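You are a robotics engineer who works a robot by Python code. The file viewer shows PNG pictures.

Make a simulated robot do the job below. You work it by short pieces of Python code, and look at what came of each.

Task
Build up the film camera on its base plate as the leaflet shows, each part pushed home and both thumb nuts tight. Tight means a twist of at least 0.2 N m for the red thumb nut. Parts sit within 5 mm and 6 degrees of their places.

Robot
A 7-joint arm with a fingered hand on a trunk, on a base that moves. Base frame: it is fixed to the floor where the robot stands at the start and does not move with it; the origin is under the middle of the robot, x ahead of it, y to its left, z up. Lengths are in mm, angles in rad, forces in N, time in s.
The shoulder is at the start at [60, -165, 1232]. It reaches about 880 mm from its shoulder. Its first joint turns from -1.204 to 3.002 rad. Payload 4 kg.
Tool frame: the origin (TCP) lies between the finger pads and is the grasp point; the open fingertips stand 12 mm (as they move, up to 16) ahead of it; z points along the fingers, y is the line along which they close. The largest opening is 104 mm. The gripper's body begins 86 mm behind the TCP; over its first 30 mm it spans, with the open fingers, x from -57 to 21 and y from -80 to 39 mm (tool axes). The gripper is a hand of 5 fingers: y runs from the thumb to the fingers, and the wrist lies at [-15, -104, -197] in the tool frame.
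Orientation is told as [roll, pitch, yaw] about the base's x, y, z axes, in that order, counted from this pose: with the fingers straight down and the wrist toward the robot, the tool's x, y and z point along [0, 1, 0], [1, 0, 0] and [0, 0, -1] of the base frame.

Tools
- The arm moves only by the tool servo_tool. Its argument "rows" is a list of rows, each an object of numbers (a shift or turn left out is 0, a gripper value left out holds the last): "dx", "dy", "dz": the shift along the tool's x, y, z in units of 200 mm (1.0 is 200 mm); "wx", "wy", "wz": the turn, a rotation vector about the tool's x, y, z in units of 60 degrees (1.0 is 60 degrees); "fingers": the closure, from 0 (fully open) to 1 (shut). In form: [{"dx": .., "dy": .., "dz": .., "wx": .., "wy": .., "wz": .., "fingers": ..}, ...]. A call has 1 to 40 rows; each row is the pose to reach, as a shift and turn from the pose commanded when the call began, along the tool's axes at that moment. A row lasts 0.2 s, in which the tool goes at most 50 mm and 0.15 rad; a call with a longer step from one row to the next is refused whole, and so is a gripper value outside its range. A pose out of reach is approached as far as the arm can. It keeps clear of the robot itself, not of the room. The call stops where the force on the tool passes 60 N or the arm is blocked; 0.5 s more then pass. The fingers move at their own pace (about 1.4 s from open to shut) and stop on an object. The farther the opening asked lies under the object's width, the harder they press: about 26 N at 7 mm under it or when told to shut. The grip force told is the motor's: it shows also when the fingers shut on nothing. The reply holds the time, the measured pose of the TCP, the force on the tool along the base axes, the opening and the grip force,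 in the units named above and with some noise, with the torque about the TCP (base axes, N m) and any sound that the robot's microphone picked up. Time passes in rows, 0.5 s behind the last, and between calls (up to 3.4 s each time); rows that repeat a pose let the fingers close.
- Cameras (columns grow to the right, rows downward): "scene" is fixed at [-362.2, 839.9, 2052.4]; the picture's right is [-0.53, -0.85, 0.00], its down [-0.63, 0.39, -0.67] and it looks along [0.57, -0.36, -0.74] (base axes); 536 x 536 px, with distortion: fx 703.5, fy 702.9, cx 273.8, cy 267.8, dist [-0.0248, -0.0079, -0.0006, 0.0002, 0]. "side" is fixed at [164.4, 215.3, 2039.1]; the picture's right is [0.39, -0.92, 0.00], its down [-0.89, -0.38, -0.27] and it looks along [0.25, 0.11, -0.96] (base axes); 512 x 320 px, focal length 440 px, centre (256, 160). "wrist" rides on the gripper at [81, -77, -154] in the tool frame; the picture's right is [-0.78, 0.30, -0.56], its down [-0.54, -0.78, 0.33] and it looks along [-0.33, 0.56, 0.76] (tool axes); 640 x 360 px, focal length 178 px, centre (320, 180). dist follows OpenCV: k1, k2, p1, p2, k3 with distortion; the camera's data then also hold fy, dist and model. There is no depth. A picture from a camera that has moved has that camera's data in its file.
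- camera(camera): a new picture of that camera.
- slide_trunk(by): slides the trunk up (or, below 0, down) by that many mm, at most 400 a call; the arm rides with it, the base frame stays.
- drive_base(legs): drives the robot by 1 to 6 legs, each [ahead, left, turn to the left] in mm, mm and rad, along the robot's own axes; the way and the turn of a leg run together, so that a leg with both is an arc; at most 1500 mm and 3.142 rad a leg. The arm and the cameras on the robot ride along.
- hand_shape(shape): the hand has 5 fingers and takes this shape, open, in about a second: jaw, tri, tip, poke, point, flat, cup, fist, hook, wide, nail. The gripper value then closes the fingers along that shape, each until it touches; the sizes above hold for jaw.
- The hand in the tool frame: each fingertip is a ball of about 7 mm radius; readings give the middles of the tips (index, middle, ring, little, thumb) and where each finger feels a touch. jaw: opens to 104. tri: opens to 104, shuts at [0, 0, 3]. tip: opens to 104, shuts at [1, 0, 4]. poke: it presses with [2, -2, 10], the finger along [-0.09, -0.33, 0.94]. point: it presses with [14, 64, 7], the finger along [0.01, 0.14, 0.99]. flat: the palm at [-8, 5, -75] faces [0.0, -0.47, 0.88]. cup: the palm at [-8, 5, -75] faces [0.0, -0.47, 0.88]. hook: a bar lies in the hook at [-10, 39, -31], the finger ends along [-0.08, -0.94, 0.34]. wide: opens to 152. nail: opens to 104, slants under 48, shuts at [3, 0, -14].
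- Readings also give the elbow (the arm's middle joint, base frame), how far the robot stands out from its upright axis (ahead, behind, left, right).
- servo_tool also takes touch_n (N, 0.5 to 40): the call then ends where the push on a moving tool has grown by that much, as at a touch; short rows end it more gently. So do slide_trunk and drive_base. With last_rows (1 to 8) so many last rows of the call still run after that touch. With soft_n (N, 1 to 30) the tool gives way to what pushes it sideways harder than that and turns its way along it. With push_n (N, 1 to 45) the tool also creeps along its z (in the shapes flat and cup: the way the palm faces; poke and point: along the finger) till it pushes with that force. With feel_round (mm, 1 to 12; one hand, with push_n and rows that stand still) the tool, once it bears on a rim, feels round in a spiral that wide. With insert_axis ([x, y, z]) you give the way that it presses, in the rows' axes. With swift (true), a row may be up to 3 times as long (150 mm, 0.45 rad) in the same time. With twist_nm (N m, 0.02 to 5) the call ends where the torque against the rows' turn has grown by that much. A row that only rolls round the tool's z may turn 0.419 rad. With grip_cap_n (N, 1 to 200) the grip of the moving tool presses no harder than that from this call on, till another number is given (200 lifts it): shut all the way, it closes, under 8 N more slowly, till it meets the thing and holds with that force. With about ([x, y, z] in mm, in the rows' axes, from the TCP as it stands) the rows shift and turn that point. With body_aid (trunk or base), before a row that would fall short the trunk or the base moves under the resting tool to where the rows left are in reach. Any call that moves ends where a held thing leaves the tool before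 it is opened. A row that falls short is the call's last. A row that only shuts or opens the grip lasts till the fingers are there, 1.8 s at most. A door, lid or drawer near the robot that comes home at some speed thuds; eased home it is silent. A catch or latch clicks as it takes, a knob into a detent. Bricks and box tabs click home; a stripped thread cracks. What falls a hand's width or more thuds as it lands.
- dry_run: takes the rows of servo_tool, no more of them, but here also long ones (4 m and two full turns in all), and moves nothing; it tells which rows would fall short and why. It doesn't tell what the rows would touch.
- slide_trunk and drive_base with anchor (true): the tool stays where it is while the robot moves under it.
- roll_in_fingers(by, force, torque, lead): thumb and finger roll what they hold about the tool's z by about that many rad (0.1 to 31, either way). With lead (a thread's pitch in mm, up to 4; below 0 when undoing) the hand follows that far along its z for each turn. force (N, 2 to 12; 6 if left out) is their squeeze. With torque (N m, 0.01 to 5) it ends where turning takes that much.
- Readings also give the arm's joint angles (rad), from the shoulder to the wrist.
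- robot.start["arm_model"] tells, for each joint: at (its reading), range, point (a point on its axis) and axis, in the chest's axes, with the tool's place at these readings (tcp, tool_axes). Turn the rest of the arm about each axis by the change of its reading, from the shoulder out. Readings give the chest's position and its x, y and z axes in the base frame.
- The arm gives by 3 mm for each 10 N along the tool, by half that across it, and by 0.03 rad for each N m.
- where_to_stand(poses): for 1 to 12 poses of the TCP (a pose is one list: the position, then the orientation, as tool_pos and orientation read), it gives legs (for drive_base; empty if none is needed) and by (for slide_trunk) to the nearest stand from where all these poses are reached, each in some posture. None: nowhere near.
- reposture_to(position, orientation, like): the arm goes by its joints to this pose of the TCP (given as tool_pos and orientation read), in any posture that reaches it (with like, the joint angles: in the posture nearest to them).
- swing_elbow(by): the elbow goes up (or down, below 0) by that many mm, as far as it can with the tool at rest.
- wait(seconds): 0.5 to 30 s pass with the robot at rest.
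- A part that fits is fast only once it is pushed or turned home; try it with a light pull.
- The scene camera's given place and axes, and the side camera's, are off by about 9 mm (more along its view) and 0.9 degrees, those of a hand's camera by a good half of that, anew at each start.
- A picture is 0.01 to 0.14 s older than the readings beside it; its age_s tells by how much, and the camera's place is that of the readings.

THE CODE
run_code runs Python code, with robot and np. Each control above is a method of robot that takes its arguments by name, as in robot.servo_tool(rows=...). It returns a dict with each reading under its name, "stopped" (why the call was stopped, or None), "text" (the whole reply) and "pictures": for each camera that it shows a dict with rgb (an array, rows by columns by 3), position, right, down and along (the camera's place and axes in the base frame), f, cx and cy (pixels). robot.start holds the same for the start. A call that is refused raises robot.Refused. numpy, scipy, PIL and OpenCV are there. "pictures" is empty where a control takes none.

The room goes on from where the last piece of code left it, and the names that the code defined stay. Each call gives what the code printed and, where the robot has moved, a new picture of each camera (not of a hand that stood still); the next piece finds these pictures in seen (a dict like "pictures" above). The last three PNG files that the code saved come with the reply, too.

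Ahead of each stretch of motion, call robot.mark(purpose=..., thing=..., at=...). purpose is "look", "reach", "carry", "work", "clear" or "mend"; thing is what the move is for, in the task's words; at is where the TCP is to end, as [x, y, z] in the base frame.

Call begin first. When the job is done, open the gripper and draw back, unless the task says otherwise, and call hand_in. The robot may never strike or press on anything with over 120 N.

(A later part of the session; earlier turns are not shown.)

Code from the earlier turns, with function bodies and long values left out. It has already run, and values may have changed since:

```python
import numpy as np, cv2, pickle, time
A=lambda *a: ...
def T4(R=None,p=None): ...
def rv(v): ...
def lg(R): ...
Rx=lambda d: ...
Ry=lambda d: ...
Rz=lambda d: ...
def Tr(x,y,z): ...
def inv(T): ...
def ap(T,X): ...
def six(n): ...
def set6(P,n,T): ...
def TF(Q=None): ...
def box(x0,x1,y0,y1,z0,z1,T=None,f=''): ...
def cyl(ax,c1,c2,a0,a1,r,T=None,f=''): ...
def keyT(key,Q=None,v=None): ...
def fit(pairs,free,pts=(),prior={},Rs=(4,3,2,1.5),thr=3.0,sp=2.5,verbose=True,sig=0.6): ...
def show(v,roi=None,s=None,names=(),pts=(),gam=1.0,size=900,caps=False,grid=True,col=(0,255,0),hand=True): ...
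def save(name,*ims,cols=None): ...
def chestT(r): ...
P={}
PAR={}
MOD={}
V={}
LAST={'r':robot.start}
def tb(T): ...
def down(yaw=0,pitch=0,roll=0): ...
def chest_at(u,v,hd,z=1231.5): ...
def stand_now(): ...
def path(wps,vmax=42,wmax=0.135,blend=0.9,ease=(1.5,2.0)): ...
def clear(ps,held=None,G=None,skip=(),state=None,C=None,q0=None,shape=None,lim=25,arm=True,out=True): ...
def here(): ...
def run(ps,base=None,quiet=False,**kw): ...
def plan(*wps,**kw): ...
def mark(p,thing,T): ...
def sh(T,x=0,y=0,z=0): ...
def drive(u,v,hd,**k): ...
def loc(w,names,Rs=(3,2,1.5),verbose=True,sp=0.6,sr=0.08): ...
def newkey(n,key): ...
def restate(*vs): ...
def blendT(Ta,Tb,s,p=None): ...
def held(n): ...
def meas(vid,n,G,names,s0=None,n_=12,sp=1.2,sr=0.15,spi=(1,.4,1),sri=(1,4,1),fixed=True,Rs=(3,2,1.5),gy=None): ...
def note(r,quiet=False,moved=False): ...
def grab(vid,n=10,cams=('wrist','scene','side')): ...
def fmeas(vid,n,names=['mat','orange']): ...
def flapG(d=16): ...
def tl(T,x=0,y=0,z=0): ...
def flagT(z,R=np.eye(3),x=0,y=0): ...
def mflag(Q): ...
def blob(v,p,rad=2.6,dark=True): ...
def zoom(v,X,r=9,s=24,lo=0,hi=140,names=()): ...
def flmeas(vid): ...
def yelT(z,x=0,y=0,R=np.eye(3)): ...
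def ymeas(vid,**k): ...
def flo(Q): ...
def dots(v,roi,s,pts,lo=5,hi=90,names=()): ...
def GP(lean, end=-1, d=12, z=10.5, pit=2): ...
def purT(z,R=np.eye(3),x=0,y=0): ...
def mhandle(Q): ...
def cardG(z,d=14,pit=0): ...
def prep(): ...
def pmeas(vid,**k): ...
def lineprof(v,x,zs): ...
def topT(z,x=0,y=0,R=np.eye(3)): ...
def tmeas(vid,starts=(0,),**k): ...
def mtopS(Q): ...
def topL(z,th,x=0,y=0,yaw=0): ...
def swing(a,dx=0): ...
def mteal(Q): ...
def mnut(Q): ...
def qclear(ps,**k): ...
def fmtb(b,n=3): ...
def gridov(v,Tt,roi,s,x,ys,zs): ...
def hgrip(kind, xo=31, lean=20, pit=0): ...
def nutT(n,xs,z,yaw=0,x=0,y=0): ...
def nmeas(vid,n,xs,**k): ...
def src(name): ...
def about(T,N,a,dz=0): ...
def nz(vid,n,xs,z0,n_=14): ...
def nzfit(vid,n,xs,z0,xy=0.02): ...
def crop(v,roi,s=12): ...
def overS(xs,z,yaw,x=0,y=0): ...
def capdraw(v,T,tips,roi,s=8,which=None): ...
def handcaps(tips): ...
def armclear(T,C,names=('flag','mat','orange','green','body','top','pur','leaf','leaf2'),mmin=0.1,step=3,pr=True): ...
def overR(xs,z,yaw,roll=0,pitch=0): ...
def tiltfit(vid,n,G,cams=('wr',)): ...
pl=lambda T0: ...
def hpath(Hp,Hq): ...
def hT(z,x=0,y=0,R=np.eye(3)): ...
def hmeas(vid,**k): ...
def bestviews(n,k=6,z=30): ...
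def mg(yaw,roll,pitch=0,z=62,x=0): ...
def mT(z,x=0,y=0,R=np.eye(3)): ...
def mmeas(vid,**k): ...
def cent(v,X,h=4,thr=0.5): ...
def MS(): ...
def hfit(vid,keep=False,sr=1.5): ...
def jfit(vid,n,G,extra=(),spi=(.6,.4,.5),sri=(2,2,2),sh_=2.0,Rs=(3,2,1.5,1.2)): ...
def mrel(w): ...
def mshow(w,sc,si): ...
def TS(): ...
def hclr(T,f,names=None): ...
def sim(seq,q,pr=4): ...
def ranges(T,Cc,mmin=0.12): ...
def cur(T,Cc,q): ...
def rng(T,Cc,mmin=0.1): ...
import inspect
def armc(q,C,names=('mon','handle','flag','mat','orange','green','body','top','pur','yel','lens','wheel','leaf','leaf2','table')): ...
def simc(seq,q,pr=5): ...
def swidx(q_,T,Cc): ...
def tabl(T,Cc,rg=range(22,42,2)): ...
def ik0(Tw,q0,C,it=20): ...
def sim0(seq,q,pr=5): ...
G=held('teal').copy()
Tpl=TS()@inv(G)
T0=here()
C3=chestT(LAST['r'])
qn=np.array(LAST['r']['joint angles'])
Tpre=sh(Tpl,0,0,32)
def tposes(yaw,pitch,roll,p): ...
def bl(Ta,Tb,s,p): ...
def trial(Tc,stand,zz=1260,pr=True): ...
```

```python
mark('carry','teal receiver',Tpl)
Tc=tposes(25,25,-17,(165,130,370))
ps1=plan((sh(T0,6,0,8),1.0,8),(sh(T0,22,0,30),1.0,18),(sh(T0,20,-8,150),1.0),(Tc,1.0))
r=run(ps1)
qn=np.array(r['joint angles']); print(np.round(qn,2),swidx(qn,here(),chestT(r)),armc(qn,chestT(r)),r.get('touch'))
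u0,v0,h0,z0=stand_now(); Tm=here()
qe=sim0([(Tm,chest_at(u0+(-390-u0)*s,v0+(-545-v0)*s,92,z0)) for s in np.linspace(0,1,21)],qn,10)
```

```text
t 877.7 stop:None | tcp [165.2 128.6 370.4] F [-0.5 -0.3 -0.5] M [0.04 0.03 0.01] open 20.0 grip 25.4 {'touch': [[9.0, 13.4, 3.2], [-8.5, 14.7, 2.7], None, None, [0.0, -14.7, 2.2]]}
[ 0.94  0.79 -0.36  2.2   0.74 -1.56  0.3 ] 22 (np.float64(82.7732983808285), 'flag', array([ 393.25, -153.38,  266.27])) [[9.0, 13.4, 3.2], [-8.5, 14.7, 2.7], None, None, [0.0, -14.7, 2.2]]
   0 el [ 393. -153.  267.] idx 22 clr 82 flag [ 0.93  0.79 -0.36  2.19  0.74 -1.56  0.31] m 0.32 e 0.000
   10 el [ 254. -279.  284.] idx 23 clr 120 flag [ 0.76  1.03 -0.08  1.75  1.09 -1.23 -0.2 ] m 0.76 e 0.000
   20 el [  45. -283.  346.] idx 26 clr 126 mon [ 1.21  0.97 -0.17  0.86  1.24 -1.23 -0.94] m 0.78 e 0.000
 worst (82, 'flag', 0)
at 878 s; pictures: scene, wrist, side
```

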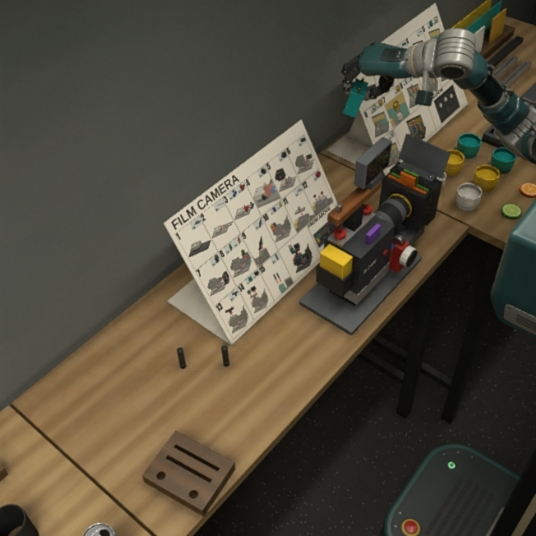

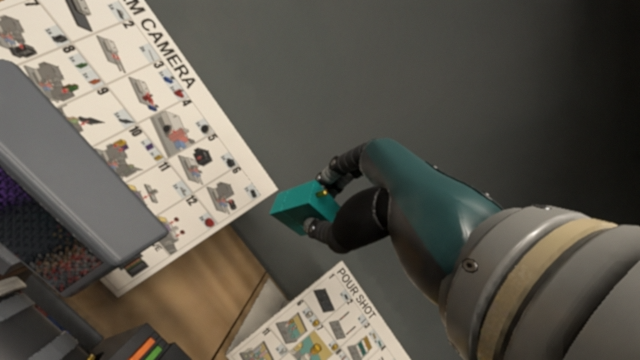

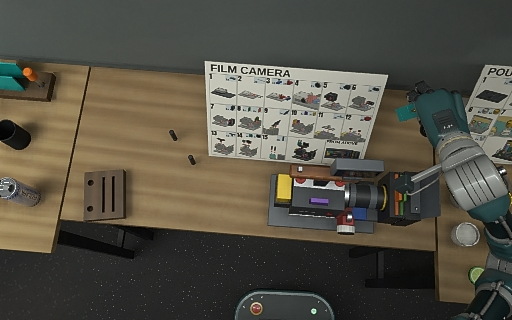

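```python
out=meas('213','teal',held('teal').copy(),['leaf','leaf2','table'])
G1=held('teal').copy(); print(np.round(G1,2)); print(np.round((inv(G)@G1)[:3,3],2),np.round(np.degrees(lg(inv(G)@G1)),2))
print(type(out), len(out) if hasattr(out,'__len__') else '')
r=drive(-385,-540,92,anchor=True)
qn=np.array(r['joint angles']); print(np.round(qn,2),swidx(qn,here(),chestT(r)),armc(qn,chestT(r)),r.get('touch'))
```

```text
loc [ 0.21  0.4   0.17  0.11 -0.05 -0.02] inhand [ 0.13 -0.69  1.71 -1.82  0.46  0.15]
[[-0.95  0.06 -0.3  13.14]
 [ 0.    0.98  0.18 -6.76]
 [ 0.3   0.17 -0.94 39.75]
 [ 0.    0.    0.    1.  ]]
[ 0.1   0.94 -1.71] [1.78 0.37 0.48]
<class 'tuple'> 3
t 886.4 stop:None | tcp [166.8 128.2 370.7] F [-0.5  0.1 -1.9] M [ 0.01 -0.    0.04] open 19.5 grip 26.6 {'touch': [[6.0, 13.1, 2.7], [-7.0, 14.0, 3.4], None, None, [0.5, -15.3, 4.2]]}
stand [-383.8 -538.7   91.8 1260.1]
[ 1.16  0.99 -0.15  0.93  1.24 -1.23 -0.9 ] 25 (np.float64(126.46322490810175), 'mon', array([  55.06, -283.98,  338.22])) [[6.0, 13.1, 2.7], [-7.0, 14.0, 3.4], None, None, [0.5, -15.3, 4.2]]
at 886 s; pictures: scene, wrist, side
```

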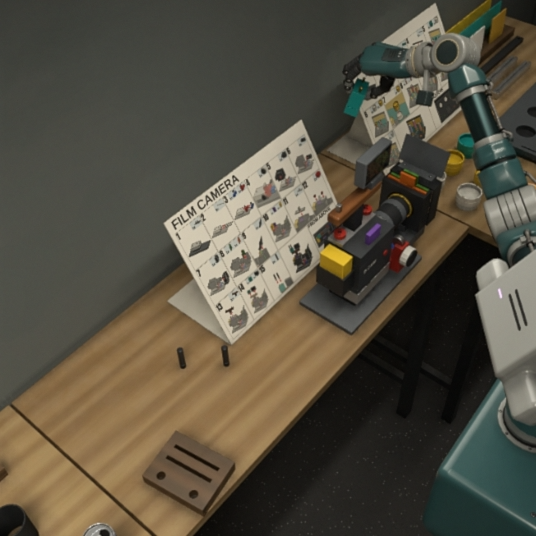

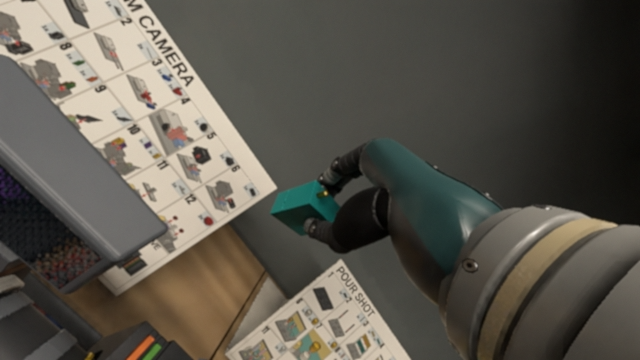

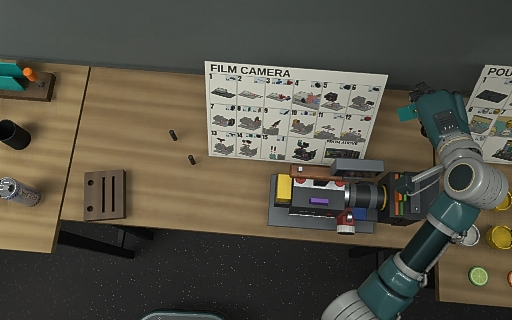

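```python
out=meas('214','teal',G.copy(),['leaf','leaf2','table'],sp=2.0,sr=0.25)
G1=held('teal').copy(); w,sc,si=out
save('a.png',show(w,(255,165,355,250),s=7,gam=0.6,names=['teal']),show(sc,'teal',s=12,gam=0.6,names=['teal']))
Tpl=TS()@inv(G1); Tpre=sh(Tpl,0,0,32); Tc=here()
ps2=path([(Tc,1),(bl(Tc,Tpre,0.8,(-45,85,362)),1),(sh(Tpre,-2,18,10),1,25),(Tpre,1,15)])
clear(ps2,held='teal',G=G1,shape='tri',lim=50,arm=False)
q3=sim0([(T,chestT(r)) for T,f in ps2],qn,20)
r=run(ps2)
out=meas('215','teal',G1.copy(),['leaf','table','body','base','yel','top'],sp=1.5,sr=0.2)
w,sc,si=out; print(r.get('touch'))
save('b.png',show(w,(170,130,370,290),s=5,gam=0.6,names=['teal','handle','mon']))
```

```text
loc [ 0.15 -0.11  0.5   0.11 -0.06 -0.04] inhand [-0.5  -0.93  1.69 -2.49  1.    0.76]
clear(11): handle* 15(HELD@10), mon* 37(HELD@7), mon 38(thumb@4), handle 45(thumb@10)
   0 el [  57. -290.  330.] idx 25 clr 124 mon [ 1.11  1.   -0.15  1.02  1.22 -1.22 -0.81] m 0.79 e 0.000
   10 el [  58. -305.  299.] idx 21 clr 166 mon [ 0.94  1.01 -0.37  2.01  0.72 -1.75  0.36] m 0.26 e 0.000
 worst (122, 'mon', 1)
t 889.6 stop:None | tcp [-54.7  13.6 335.6] F [-0.2 -0.  -0.9] M [-0.05 -0.03  0.03] open 19.1 grip 26.0 {'touch': [[8.8, 12.5, 3.0], [-9.5, 14.2, 4.4], None, None, [-0.2, -15.0, 4.1]]}
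loc [-0.67  0.54  0.71 -0.03  0.18 -0.3 ] inhand [ 0.17  0.02  0.18  0.08 -1.08  0.9 ]
[[8.8, 12.5, 3.0], [-9.5, 14.2, 4.4], None, None, [-0.2, -15.0, 4.1]]
at 890 s; pictures: scene, wrist, side, a.png, b.png
```

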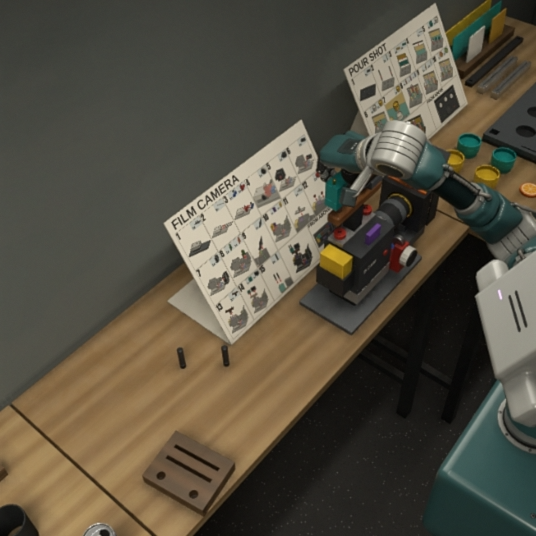

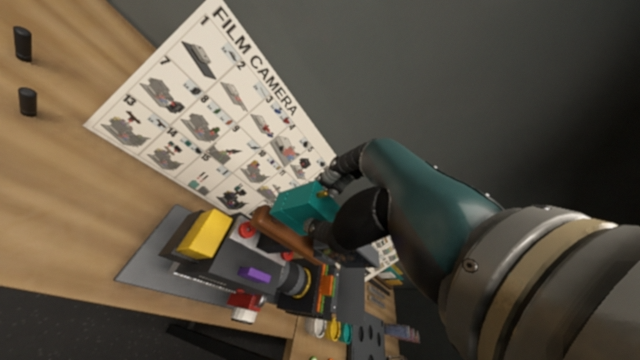

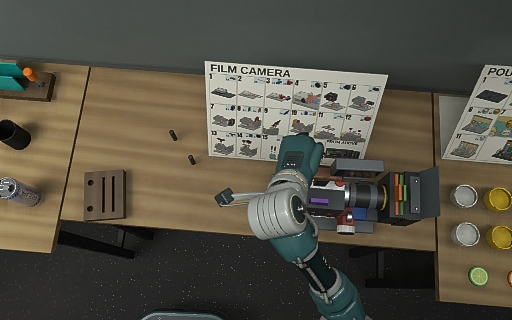

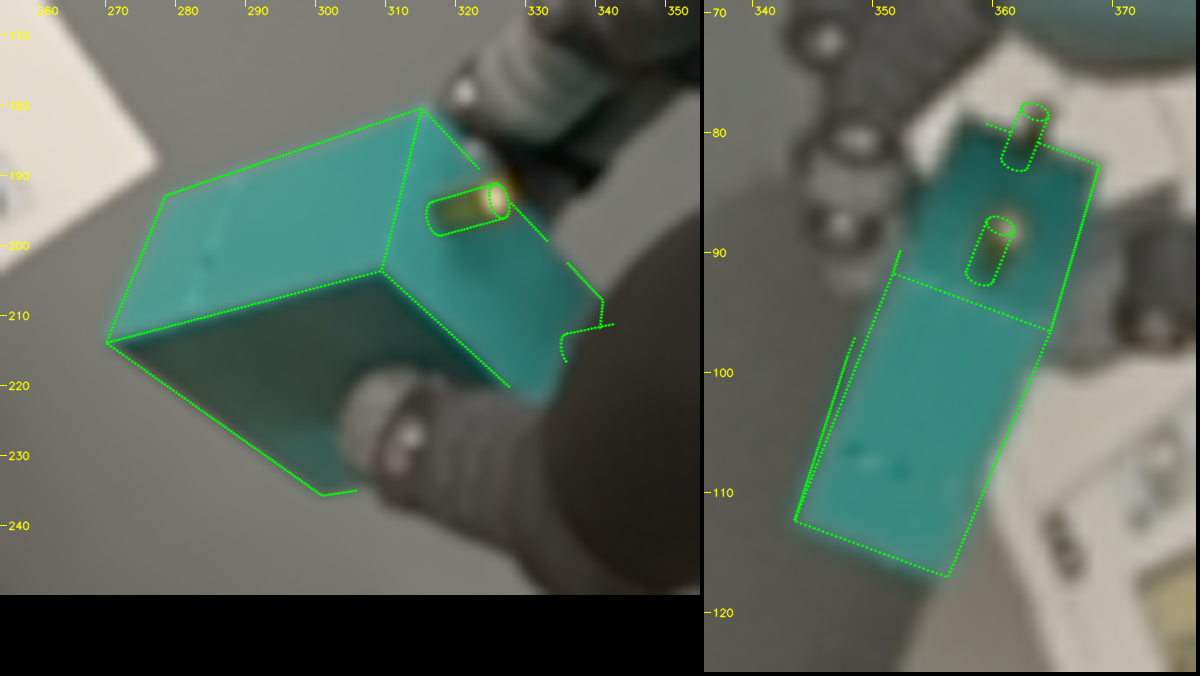

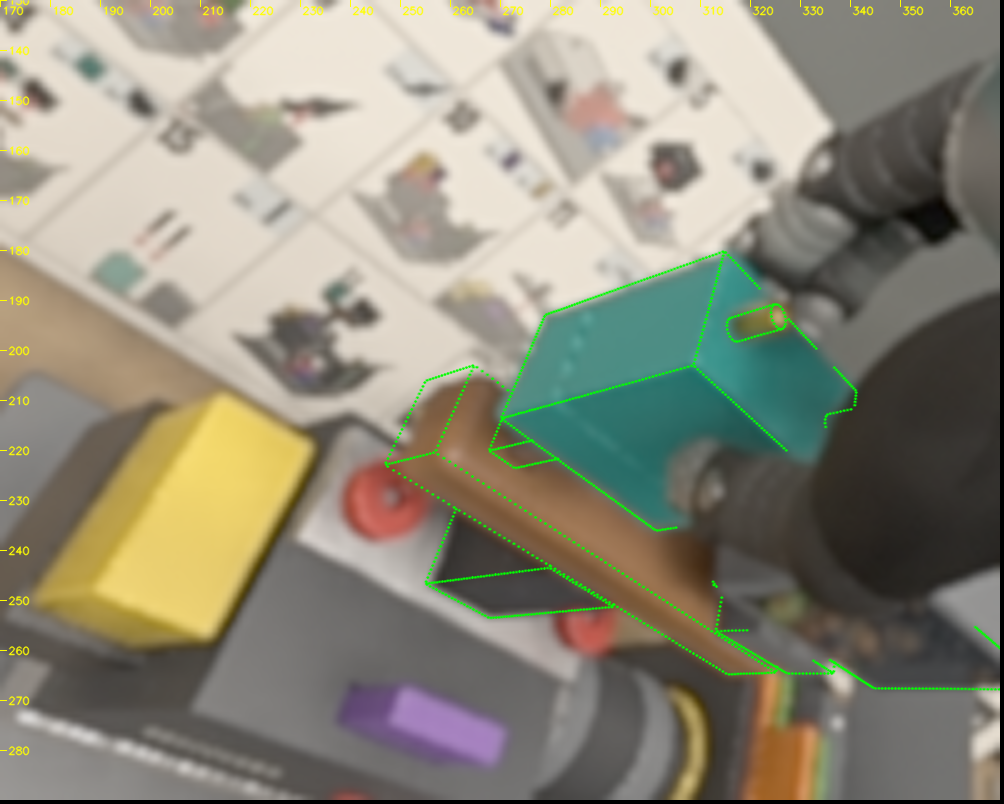

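```python
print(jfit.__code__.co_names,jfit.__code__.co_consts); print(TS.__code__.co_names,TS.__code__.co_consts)
o=jfit('215','teal',held('teal').copy(),extra=('mon',))
def trel():
    T=inv(TS())@here()@held('teal'); return np.round(T[:3,3],2),np.round(np.degrees(lg(T)),2)
print(trel()); print(np.round(tb(TS()),3))
for v in (w,sc,si): restate(v)
save('a.png',show(w,(235,170,345,275),s=8,gam=0.6),show(w,(235,170,345,275),s=8,gam=0.6,names=['teal','handle']))
save('b.png',show(sc,(315,160,385,240),s=11,gam=0.6),show(sc,(315,160,385,240),s=11,gam=0.6,names=['teal','handle']))
```

```text
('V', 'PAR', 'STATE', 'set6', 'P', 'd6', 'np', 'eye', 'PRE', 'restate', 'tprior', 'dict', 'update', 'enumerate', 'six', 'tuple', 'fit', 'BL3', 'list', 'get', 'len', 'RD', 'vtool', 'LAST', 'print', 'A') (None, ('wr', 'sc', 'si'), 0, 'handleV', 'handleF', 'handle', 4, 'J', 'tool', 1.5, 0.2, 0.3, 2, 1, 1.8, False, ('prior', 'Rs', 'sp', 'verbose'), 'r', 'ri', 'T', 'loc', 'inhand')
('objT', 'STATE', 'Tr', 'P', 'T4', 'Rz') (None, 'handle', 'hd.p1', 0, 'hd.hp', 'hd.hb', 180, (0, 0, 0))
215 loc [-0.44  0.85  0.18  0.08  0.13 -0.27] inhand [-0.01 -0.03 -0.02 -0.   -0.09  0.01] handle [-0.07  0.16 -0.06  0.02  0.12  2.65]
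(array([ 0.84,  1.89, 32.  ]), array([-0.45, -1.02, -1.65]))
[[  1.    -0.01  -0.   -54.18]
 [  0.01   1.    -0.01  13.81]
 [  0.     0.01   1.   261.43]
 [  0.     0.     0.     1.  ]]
at 890 s; pictures: a.png, b.png
```

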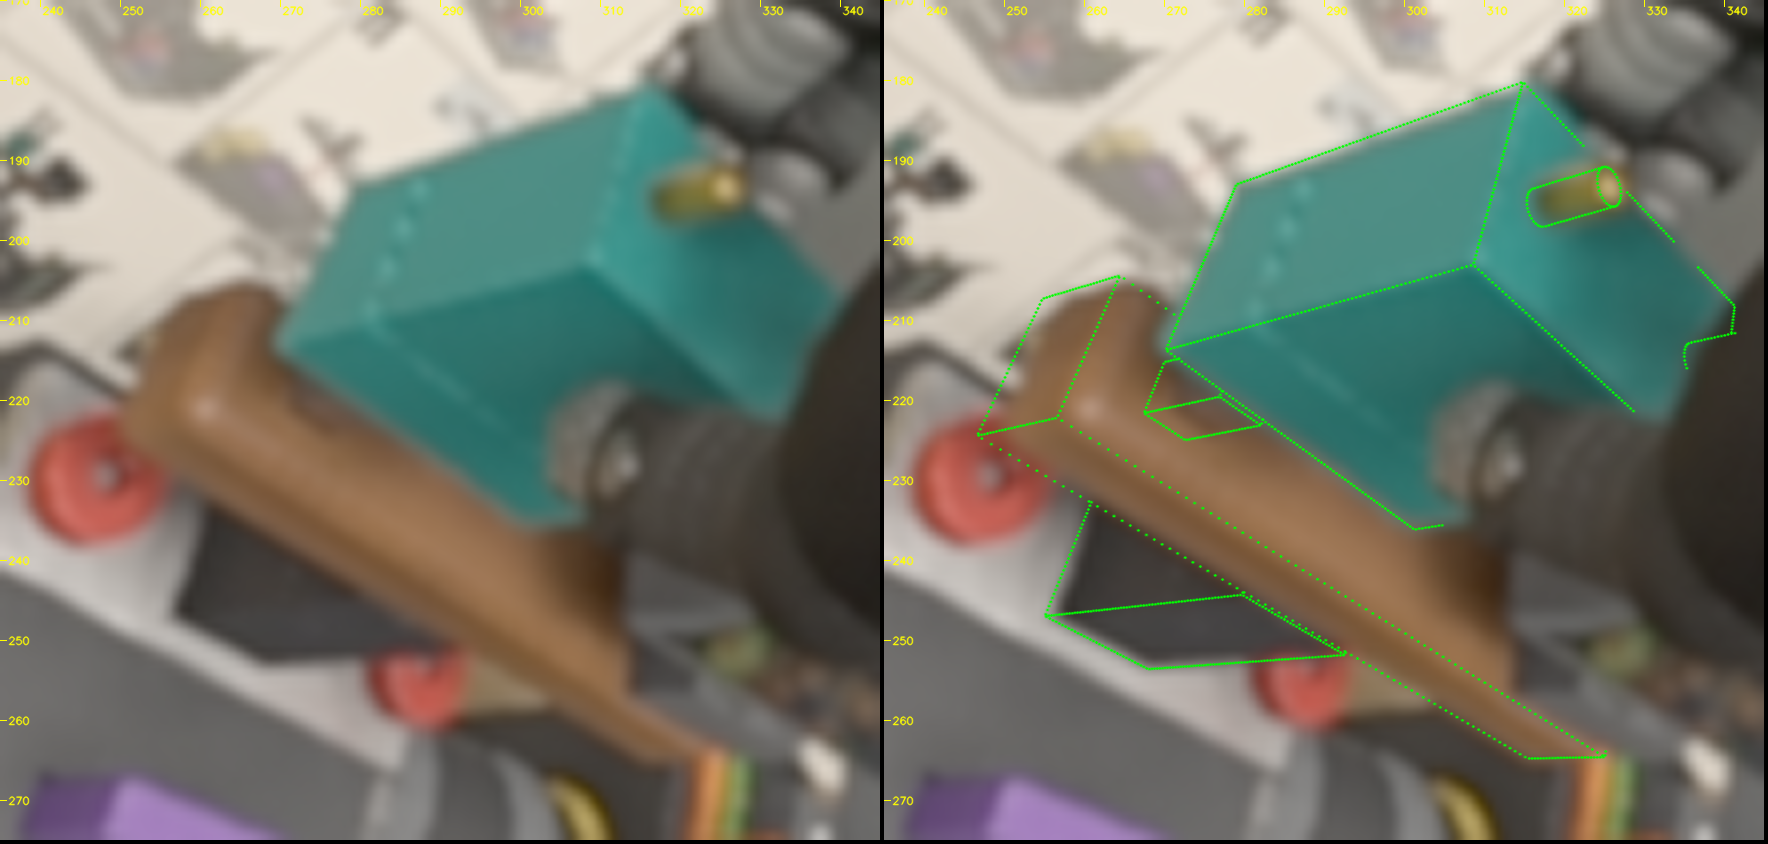

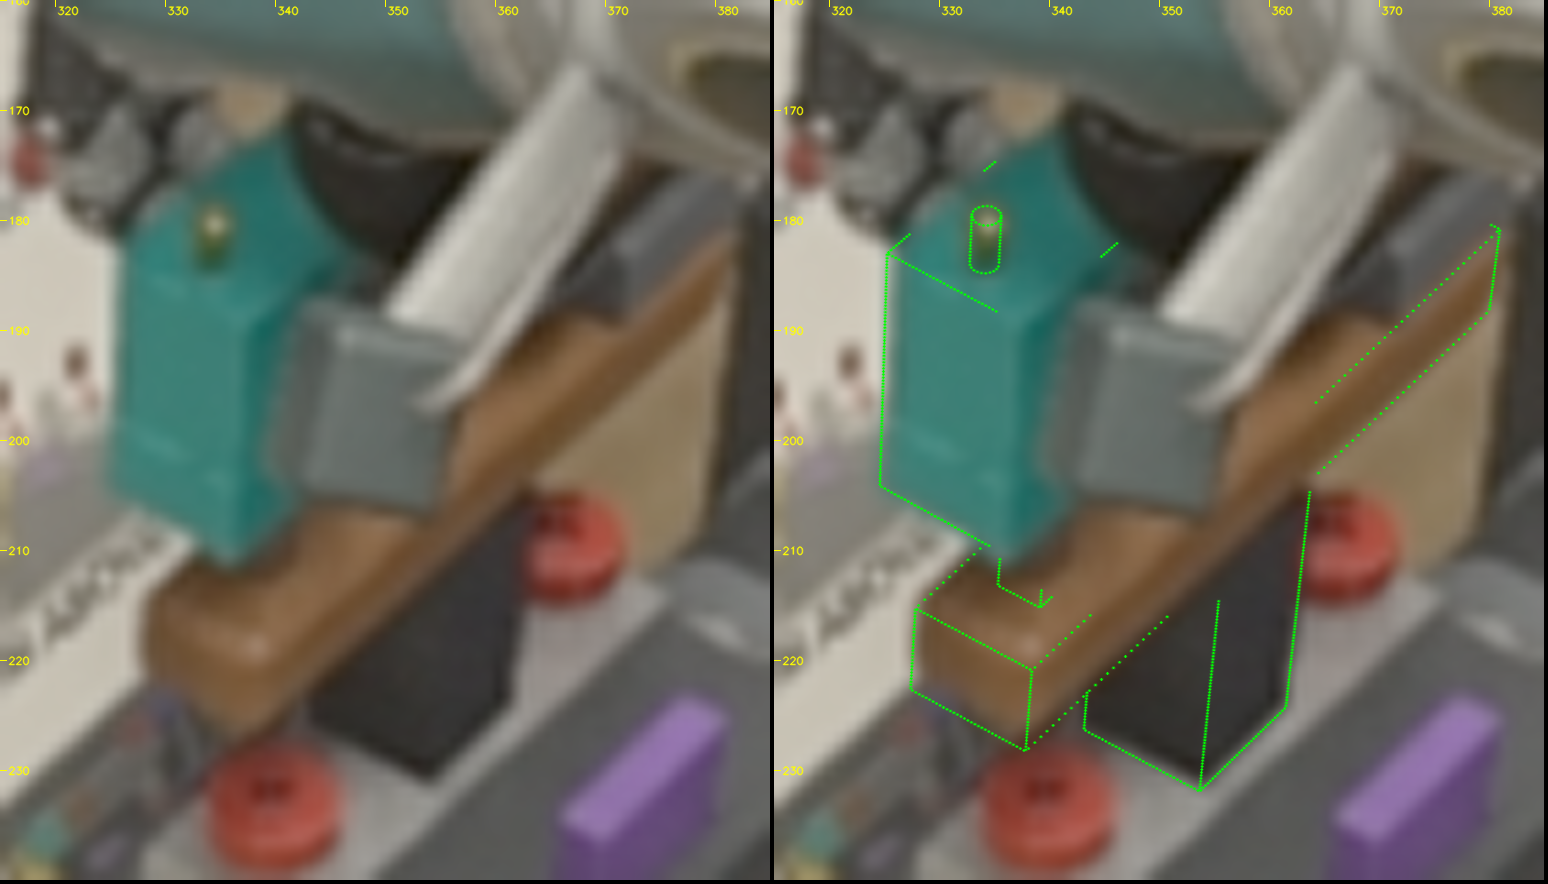

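```python
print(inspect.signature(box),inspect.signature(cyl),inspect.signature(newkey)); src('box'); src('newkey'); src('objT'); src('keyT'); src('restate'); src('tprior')
print(MOD['handle'](P)); print({k:round(v,2) for k,v in P.items() if k.startswith('hd.') or k.startswith('ant.') or k.startswith('te.') or k.startswith('teal.')}); print(list(V.keys())[-12:])
```

```text
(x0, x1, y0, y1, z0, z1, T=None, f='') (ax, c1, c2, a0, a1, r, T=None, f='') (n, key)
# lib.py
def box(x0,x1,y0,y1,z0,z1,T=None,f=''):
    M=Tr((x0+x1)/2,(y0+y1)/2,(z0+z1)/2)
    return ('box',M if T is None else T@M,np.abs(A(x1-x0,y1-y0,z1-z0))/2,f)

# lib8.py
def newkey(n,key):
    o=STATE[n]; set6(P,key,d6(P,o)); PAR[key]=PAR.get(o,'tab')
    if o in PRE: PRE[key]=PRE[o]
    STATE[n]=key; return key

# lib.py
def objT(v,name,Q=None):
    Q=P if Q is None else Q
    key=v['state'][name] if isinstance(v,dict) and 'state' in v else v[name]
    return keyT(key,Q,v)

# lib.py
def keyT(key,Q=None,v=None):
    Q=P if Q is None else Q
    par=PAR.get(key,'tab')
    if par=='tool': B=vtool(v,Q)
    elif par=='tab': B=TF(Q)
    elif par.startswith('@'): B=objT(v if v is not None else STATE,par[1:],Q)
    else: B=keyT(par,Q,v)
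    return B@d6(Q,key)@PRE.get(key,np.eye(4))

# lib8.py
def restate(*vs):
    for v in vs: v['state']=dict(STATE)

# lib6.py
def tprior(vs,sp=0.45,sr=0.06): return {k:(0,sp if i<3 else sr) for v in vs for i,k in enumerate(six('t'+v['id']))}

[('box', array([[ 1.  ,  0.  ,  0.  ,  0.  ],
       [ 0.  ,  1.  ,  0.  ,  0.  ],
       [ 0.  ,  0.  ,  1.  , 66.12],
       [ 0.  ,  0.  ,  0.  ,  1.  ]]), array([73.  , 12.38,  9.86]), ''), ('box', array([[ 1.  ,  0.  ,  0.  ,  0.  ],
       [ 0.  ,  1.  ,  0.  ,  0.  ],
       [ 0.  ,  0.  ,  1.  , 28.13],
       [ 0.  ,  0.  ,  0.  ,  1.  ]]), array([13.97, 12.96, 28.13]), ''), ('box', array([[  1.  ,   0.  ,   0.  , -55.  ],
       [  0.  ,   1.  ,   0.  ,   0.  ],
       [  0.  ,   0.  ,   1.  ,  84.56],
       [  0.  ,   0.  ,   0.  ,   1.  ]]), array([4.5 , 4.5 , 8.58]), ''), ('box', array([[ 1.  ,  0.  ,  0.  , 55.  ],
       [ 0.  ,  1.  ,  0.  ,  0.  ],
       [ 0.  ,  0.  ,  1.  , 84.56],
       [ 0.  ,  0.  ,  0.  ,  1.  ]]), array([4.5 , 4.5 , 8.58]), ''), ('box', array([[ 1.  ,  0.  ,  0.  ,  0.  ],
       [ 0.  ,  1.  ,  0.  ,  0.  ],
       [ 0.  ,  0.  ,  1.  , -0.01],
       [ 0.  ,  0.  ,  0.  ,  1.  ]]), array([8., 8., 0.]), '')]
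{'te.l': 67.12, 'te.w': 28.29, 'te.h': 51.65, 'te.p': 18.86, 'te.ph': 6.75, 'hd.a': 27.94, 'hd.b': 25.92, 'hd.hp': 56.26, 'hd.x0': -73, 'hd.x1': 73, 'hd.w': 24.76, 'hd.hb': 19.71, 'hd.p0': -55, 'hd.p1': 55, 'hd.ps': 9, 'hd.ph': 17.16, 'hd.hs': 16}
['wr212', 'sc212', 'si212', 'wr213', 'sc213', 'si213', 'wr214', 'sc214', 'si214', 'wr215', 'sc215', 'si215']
at 890 s; pictures: none, as the robot has not moved
```

```python
MOD['pin']=lambda Q:[box(-4.5,4.5,-4.5,4.5,0,17.16)]
set6(P,'pinA',tb(TS())); PAR['pinA']='tab'
vs=[V[k] for k in ('wr205','wr206','wr207','wr208','wr209','sc206','sc208','sc209','sc213','sc214','si206','si208','si209','si213','si214')]
for k in ('wr206','wr207'): loc(V[k],['leaf','teal','table'],sp=1.5,sr=0.25)
for v in vs: v['state']['pin']='pinA'
save('a.png',*[show(v,'pin',s=10 if v['cam']=='wrist' else 14,gam=0.6,names=['pin'],grid=False) for v in vs],cols=5)
```

```text
loc [-0.36  0.23  0.77  0.06  0.04 -0.  ]
loc [ 0.24 -0.06  0.74 -0.02  0.04 -0.06]
at 890 s; pictures: a.png
```

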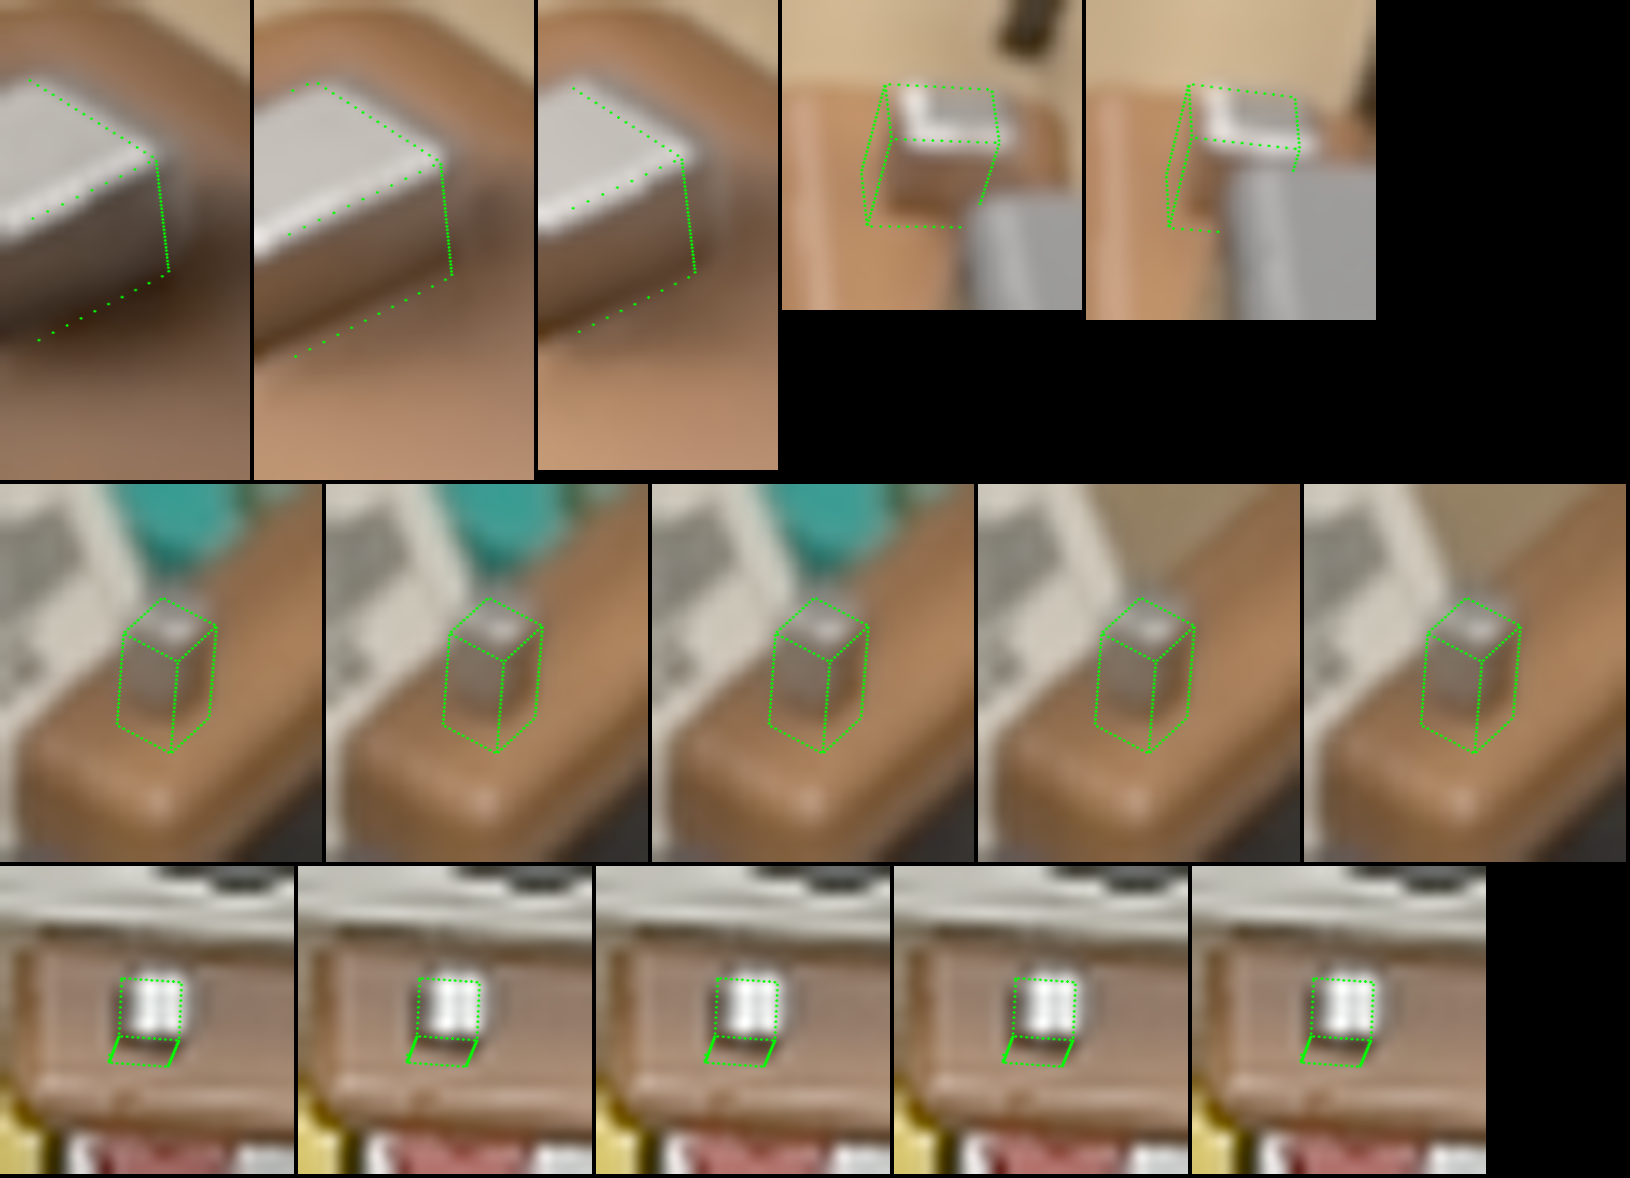

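```python
P['pin.h']=15.; P['pin.s']=9.
MOD['pin']=lambda Q:[box(-Q['pin.s']/2,Q['pin.s']/2,-Q['pin.s']/2,Q['pin.s']/2,17.16-Q['pin.h'],17.16)]
k6=six('pinA'); print(k6,[round(P[k],2) for k in k6])
P[k6[0]]+=1.2; P[k6[1]]+=1.3
pr={k6[0]:(P[k6[0]],3),k6[1]:(P[k6[1]],3),k6[2]:(P[k6[2]],2),'pin.h':(15,3),'pin.s':(9,1)}
vsel=[V[k] for k in ('wr205','wr206','wr207','wr208','wr209','sc206','sc213','si206','si213')]
for v in vsel: v['st_bak']=dict(v['state']); v['state'].pop('handle',None)
try: fit([(v,['pin']) for v in vsel],list(pr),prior=pr,Rs=(2,1.5,1.2),sp=1.0)
finally:
    for v in vsel: v['state']=v.pop('st_bak')
print([round(P[k],2) for k in k6],P['pin.h'],P['pin.s'])
save('a.png',*[show(v,'pin',s=10 if v['cam']=='wrist' else 14,gam=0.6,names=['pin'],grid=False) for v in vsel],cols=5)
```

```text
['pinA.x', 'pinA.y', 'pinA.z', 'pinA.rx', 'pinA.ry', 'pinA.rz'] [-54.18, 13.81, 261.43, 0.73, -0.15, 0.28]
Traceback (most recent call last):
  File "code442", line 8, in <module>
    try: fit([(v,['pin']) for v in vsel],list(pr),prior=pr,Rs=(2,1.5,1.2),sp=1.0)
         ~~~^^^^^^^^^^^^^^^^^^^^^^^^^^^^^^^^^^^^^^^^^^^^^^^^^^^^^^^^^^^^^^^^^^^^^
KeyError: 'handle'
at 890 s; pictures: none, as the robot has not moved
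```

```python
ph=P['hd.ph']; P['hd.ph']=0.1
try:
    fit([(v,['pin']) for v in vsel],list(pr),prior=pr,Rs=(2,1.5,1.2),sp=1.0)
    print([round(P[k],2) for k in k6],P['pin.h'],P['pin.s'])
    save('a.png',*[show(v,'pin',s=10 if v['cam']=='wrist' else 14,gam=0.6,names=['pin'],grid=False) for v in vsel],cols=5)
finally: P['hd.ph']=ph
```

```text
n 394 med|e| 0.39 pinA.x=-53.34(0.22) pinA.y=14.29(0.12) pinA.z=261.98(0.43) pin.h=15.00(0.41) pin.s=8.68(0.19)
[-53.34, 14.29, 261.98, 0.73, -0.15, 0.28] 15.002831754869483 8.680200845594785
at 890 s; pictures: a.png
```

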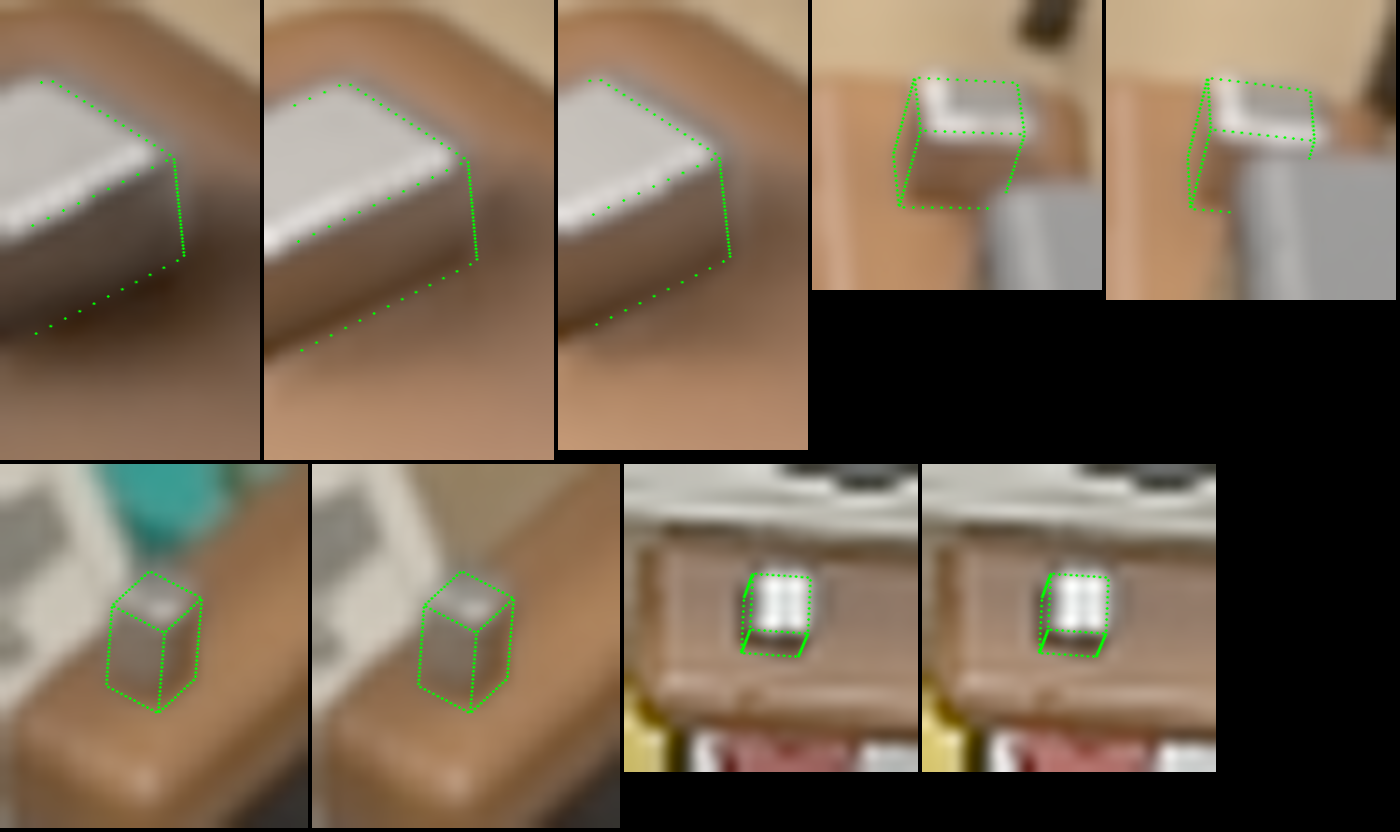

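```python
PIN=keyT('pinA')@Tr(0,0,17.16); PIN=TF()@T4(Rz(0.0),tb(PIN)[:3,3]); print(np.round(tb(PIN)[:3,3],2))
G1=held('teal').copy()
def tT(z,x=0,y=0,R=np.eye(3)): return PIN@T4(R,(x,y,z))@inv(G1)
def trel():
    T=inv(PIN)@here()@held('teal'); return np.round(T[:3,3],2),np.round(np.degrees(lg(T)),2)
print(trel())
RT=Rx(4.5)@Ry(-4.5)
ps=plan((tT(3.0,-1.3,-1.0,RT),1.0,6),wmax=0.04)
ps+=[(tT(z,-1.3,-1.0,RT),1.0) for z in np.arange(2.3,-3.0,-0.7)]
print(len(ps)); clear(ps[:6],held='teal',G=G1,shape='tri',lim=40,arm=False)
q3=sim0([(T,chestT(LAST['r'])) for T,f in ps],np.array(LAST['r']['joint angles']),20)
r=run(ps,touch_n=1.5); print(trel()); print(r['text'][-200:])
```

```text
[-53.39  14.07 279.14]
(array([-0.03,  1.22, 14.31]), array([ 0.28, -1.16, -1.38]))
13
clear(6): handle* 3(HELD@5), handle 34(thumb@5), mon* 37(HELD@0)
   0 el [  54. -308.  296.] idx 21 clr 166 mon [ 0.91  1.   -0.34  2.    0.71 -1.74  0.34] m 0.27 e 0.000
   12 el [  63. -329.  288.] idx 21 clr 173 mon [ 0.8   1.05 -0.33  2.09  0.64 -1.65  0.38] m 0.35 e 0.000
 worst (166, 'mon', 0)
t 892.4 stop:stopped in row 11: the force on the tool changed by as much as was asked; the commanded pose now lies on the row's line, as far along as the tool got | tcp [-59.6   9.5 323.3] F [ 0.8  0.4 -1.4] M [-0.05 -0.02 -0.01] open 19.1 grip 26.1 {'touch': [[8.4, 12.9, 3.2], [-8.6, 13.2, 4.3], None, None, [-0.2, -15.1, 4.4]], 'stopped in row 11': "the force on the tool changed by as much as was asked; the commanded pose now lies on the row's line, as far along as the tool got"}
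(array([-2.99, -0.68,  2.02]), array([ 4.42, -4.46,  0.13]))
[-0.3444, 0.9388, 0.0034], [0.0031, -0.0025, 1.0]]
stopped in row 11: the force on the tool changed by as much as was asked; the commanded pose now lies on the row's line, as far along as the tool got
at 892 s; pictures: scene, wrist, side
```

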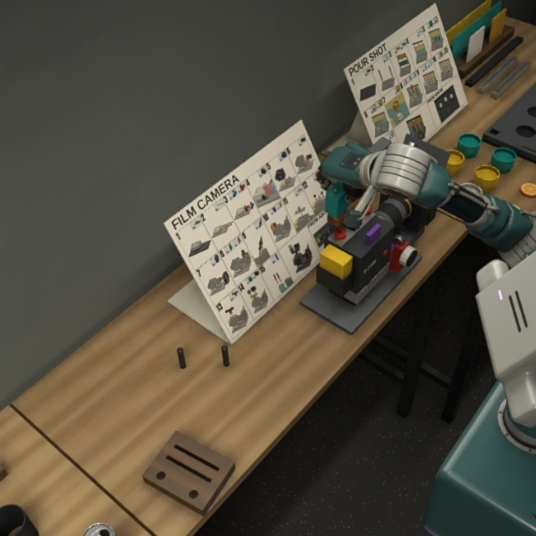

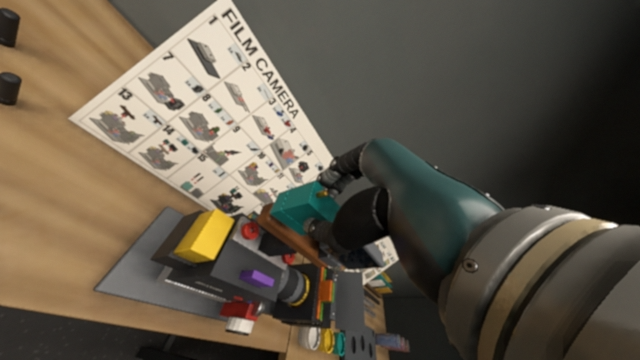

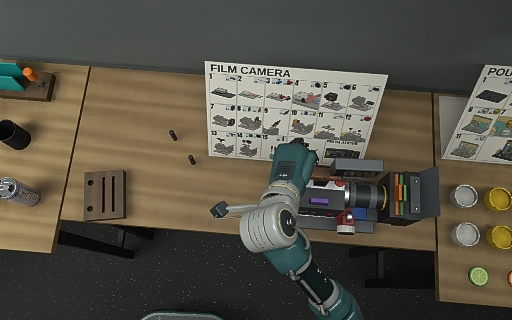

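```python
W=grab('216',12); w,sc,si=W
o=jfit('216','teal',G1.copy(),extra=('mon',)); print(trel())
r=note(robot.wait(seconds=0.5)) if False else None
for v in W: restate(v)
save('a.png',show(w,(235,170,345,275),s=8,gam=0.6,names=['teal','handle']),show(sc,(315,160,385,240),s=11,gam=0.6,names=['teal','handle']))
```

```text
216 loc [ 0.13  0.37  0.82  0.06  0.21 -0.26] inhand [ 0.05 -0.08 -0.1  -0.14 -0.25  0.19] handle [ 0.08  0.17 -0.09 -0.21  0.45  3.24]
(array([-3.24, -0.89,  1.21]), array([ 4.65, -4.58, -0.04]))
at 892 s; pictures: a.png
```

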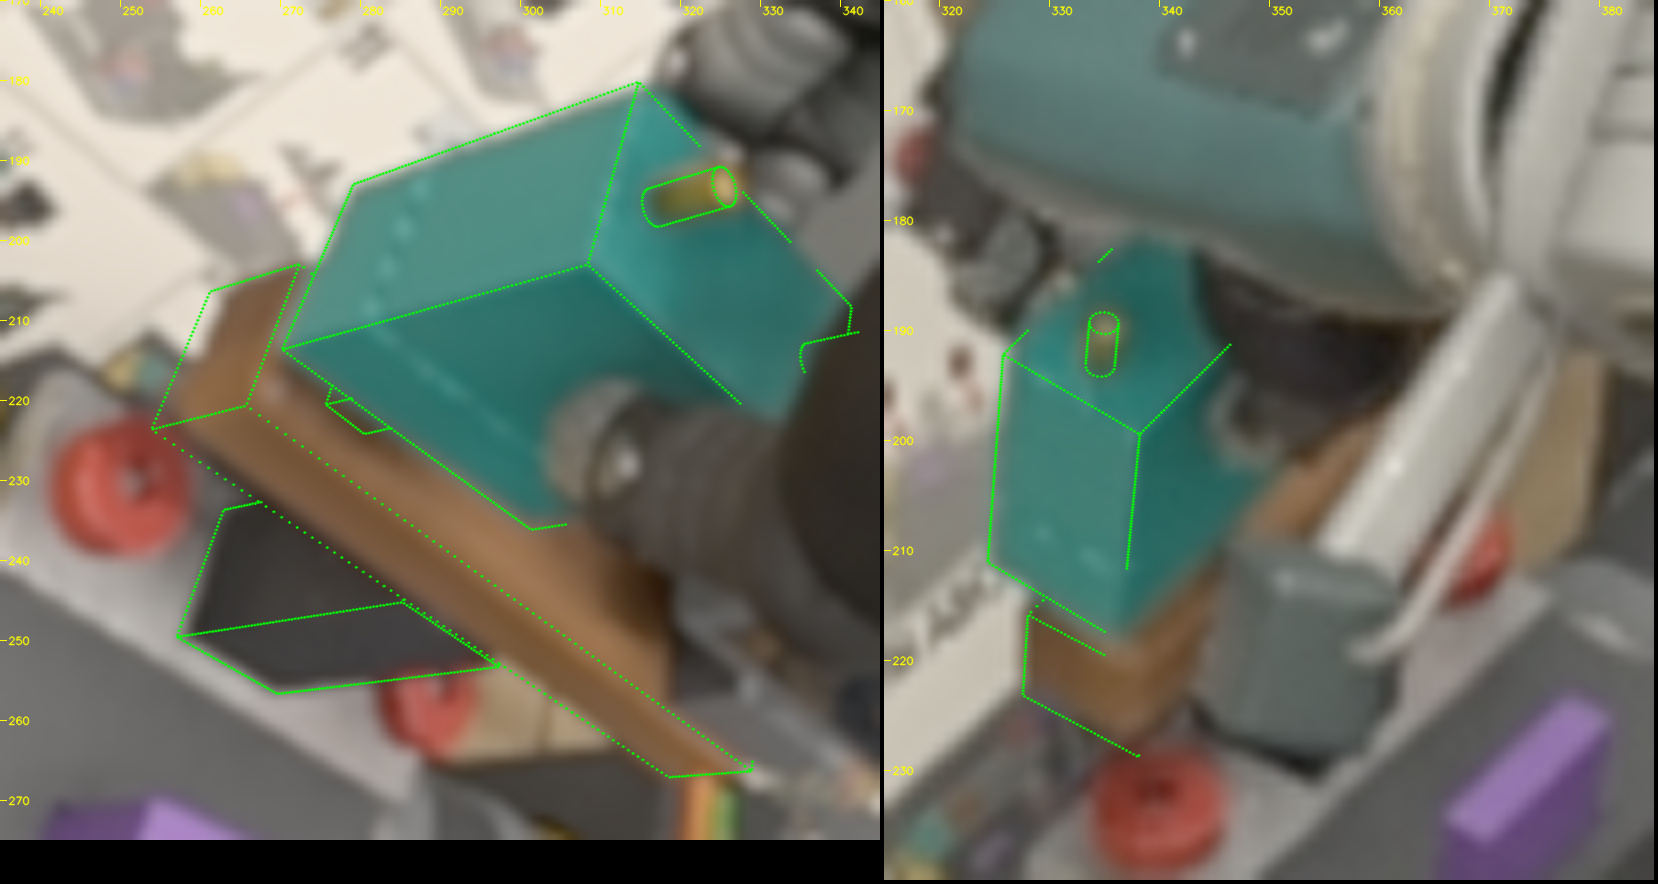

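```python
T0=here()
def dn(T): return [float(a) for a in T[:3,:3].T@TF()[:3,:3]@A(0,0,-1)]
offs=[(0.6,0),(1.2,0),(1.6,0),(1.6,0),(1.6,0)]+[(1.6+0.35*i,0.35*i) for i in range(1,11)]+[(5.1,3.5)]*2
ps=[(sh(T0,x,y,0),1.0) for x,y in offs]
r=run(ps,push_n=1.2,insert_axis=dn(T0)); print(trel())
W=grab('217',12); w,sc,si=W
o=jfit('217','teal',G1.copy(),extra=('mon',)); print(trel())
for v in W: restate(v)
save('a.png',show(w,(235,170,345,275),s=8,gam=0.6,names=['teal','handle']),show(sc,(315,160,385,240),s=11,gam=0.6,names=['teal','handle']))
```

```text
t 896.0 stop:None | tcp [-54.9  11.5 318.8] F [-0.3  0.2 -1.7] M [ 0.03  0.04 -0.02] open 19.3 grip 25.9 {'mean force': [0.73, -0.02, -0.84], 'touch': [[7.7, 12.7, 2.8], [-8.7, 14.9, 3.9], None, None, [0.9, -14.8, 3.0]]}
(array([ 1.73,  1.48, -2.33]), array([ 4.69, -4.55,  0.03]))
217 loc [-0.48  0.68  0.38  0.03  0.17 -0.2 ] inhand [-0.15  0.03 -0.14  0.28 -0.03 -0.58] handle [ 0.01  0.06 -0.03  0.11 -0.55  1.82]
(array([ 2.23,  1.3 , -1.55]), array([ 4.09, -4.5 ,  0.59]))
at 896 s; pictures: scene, wrist, side, a.png
```

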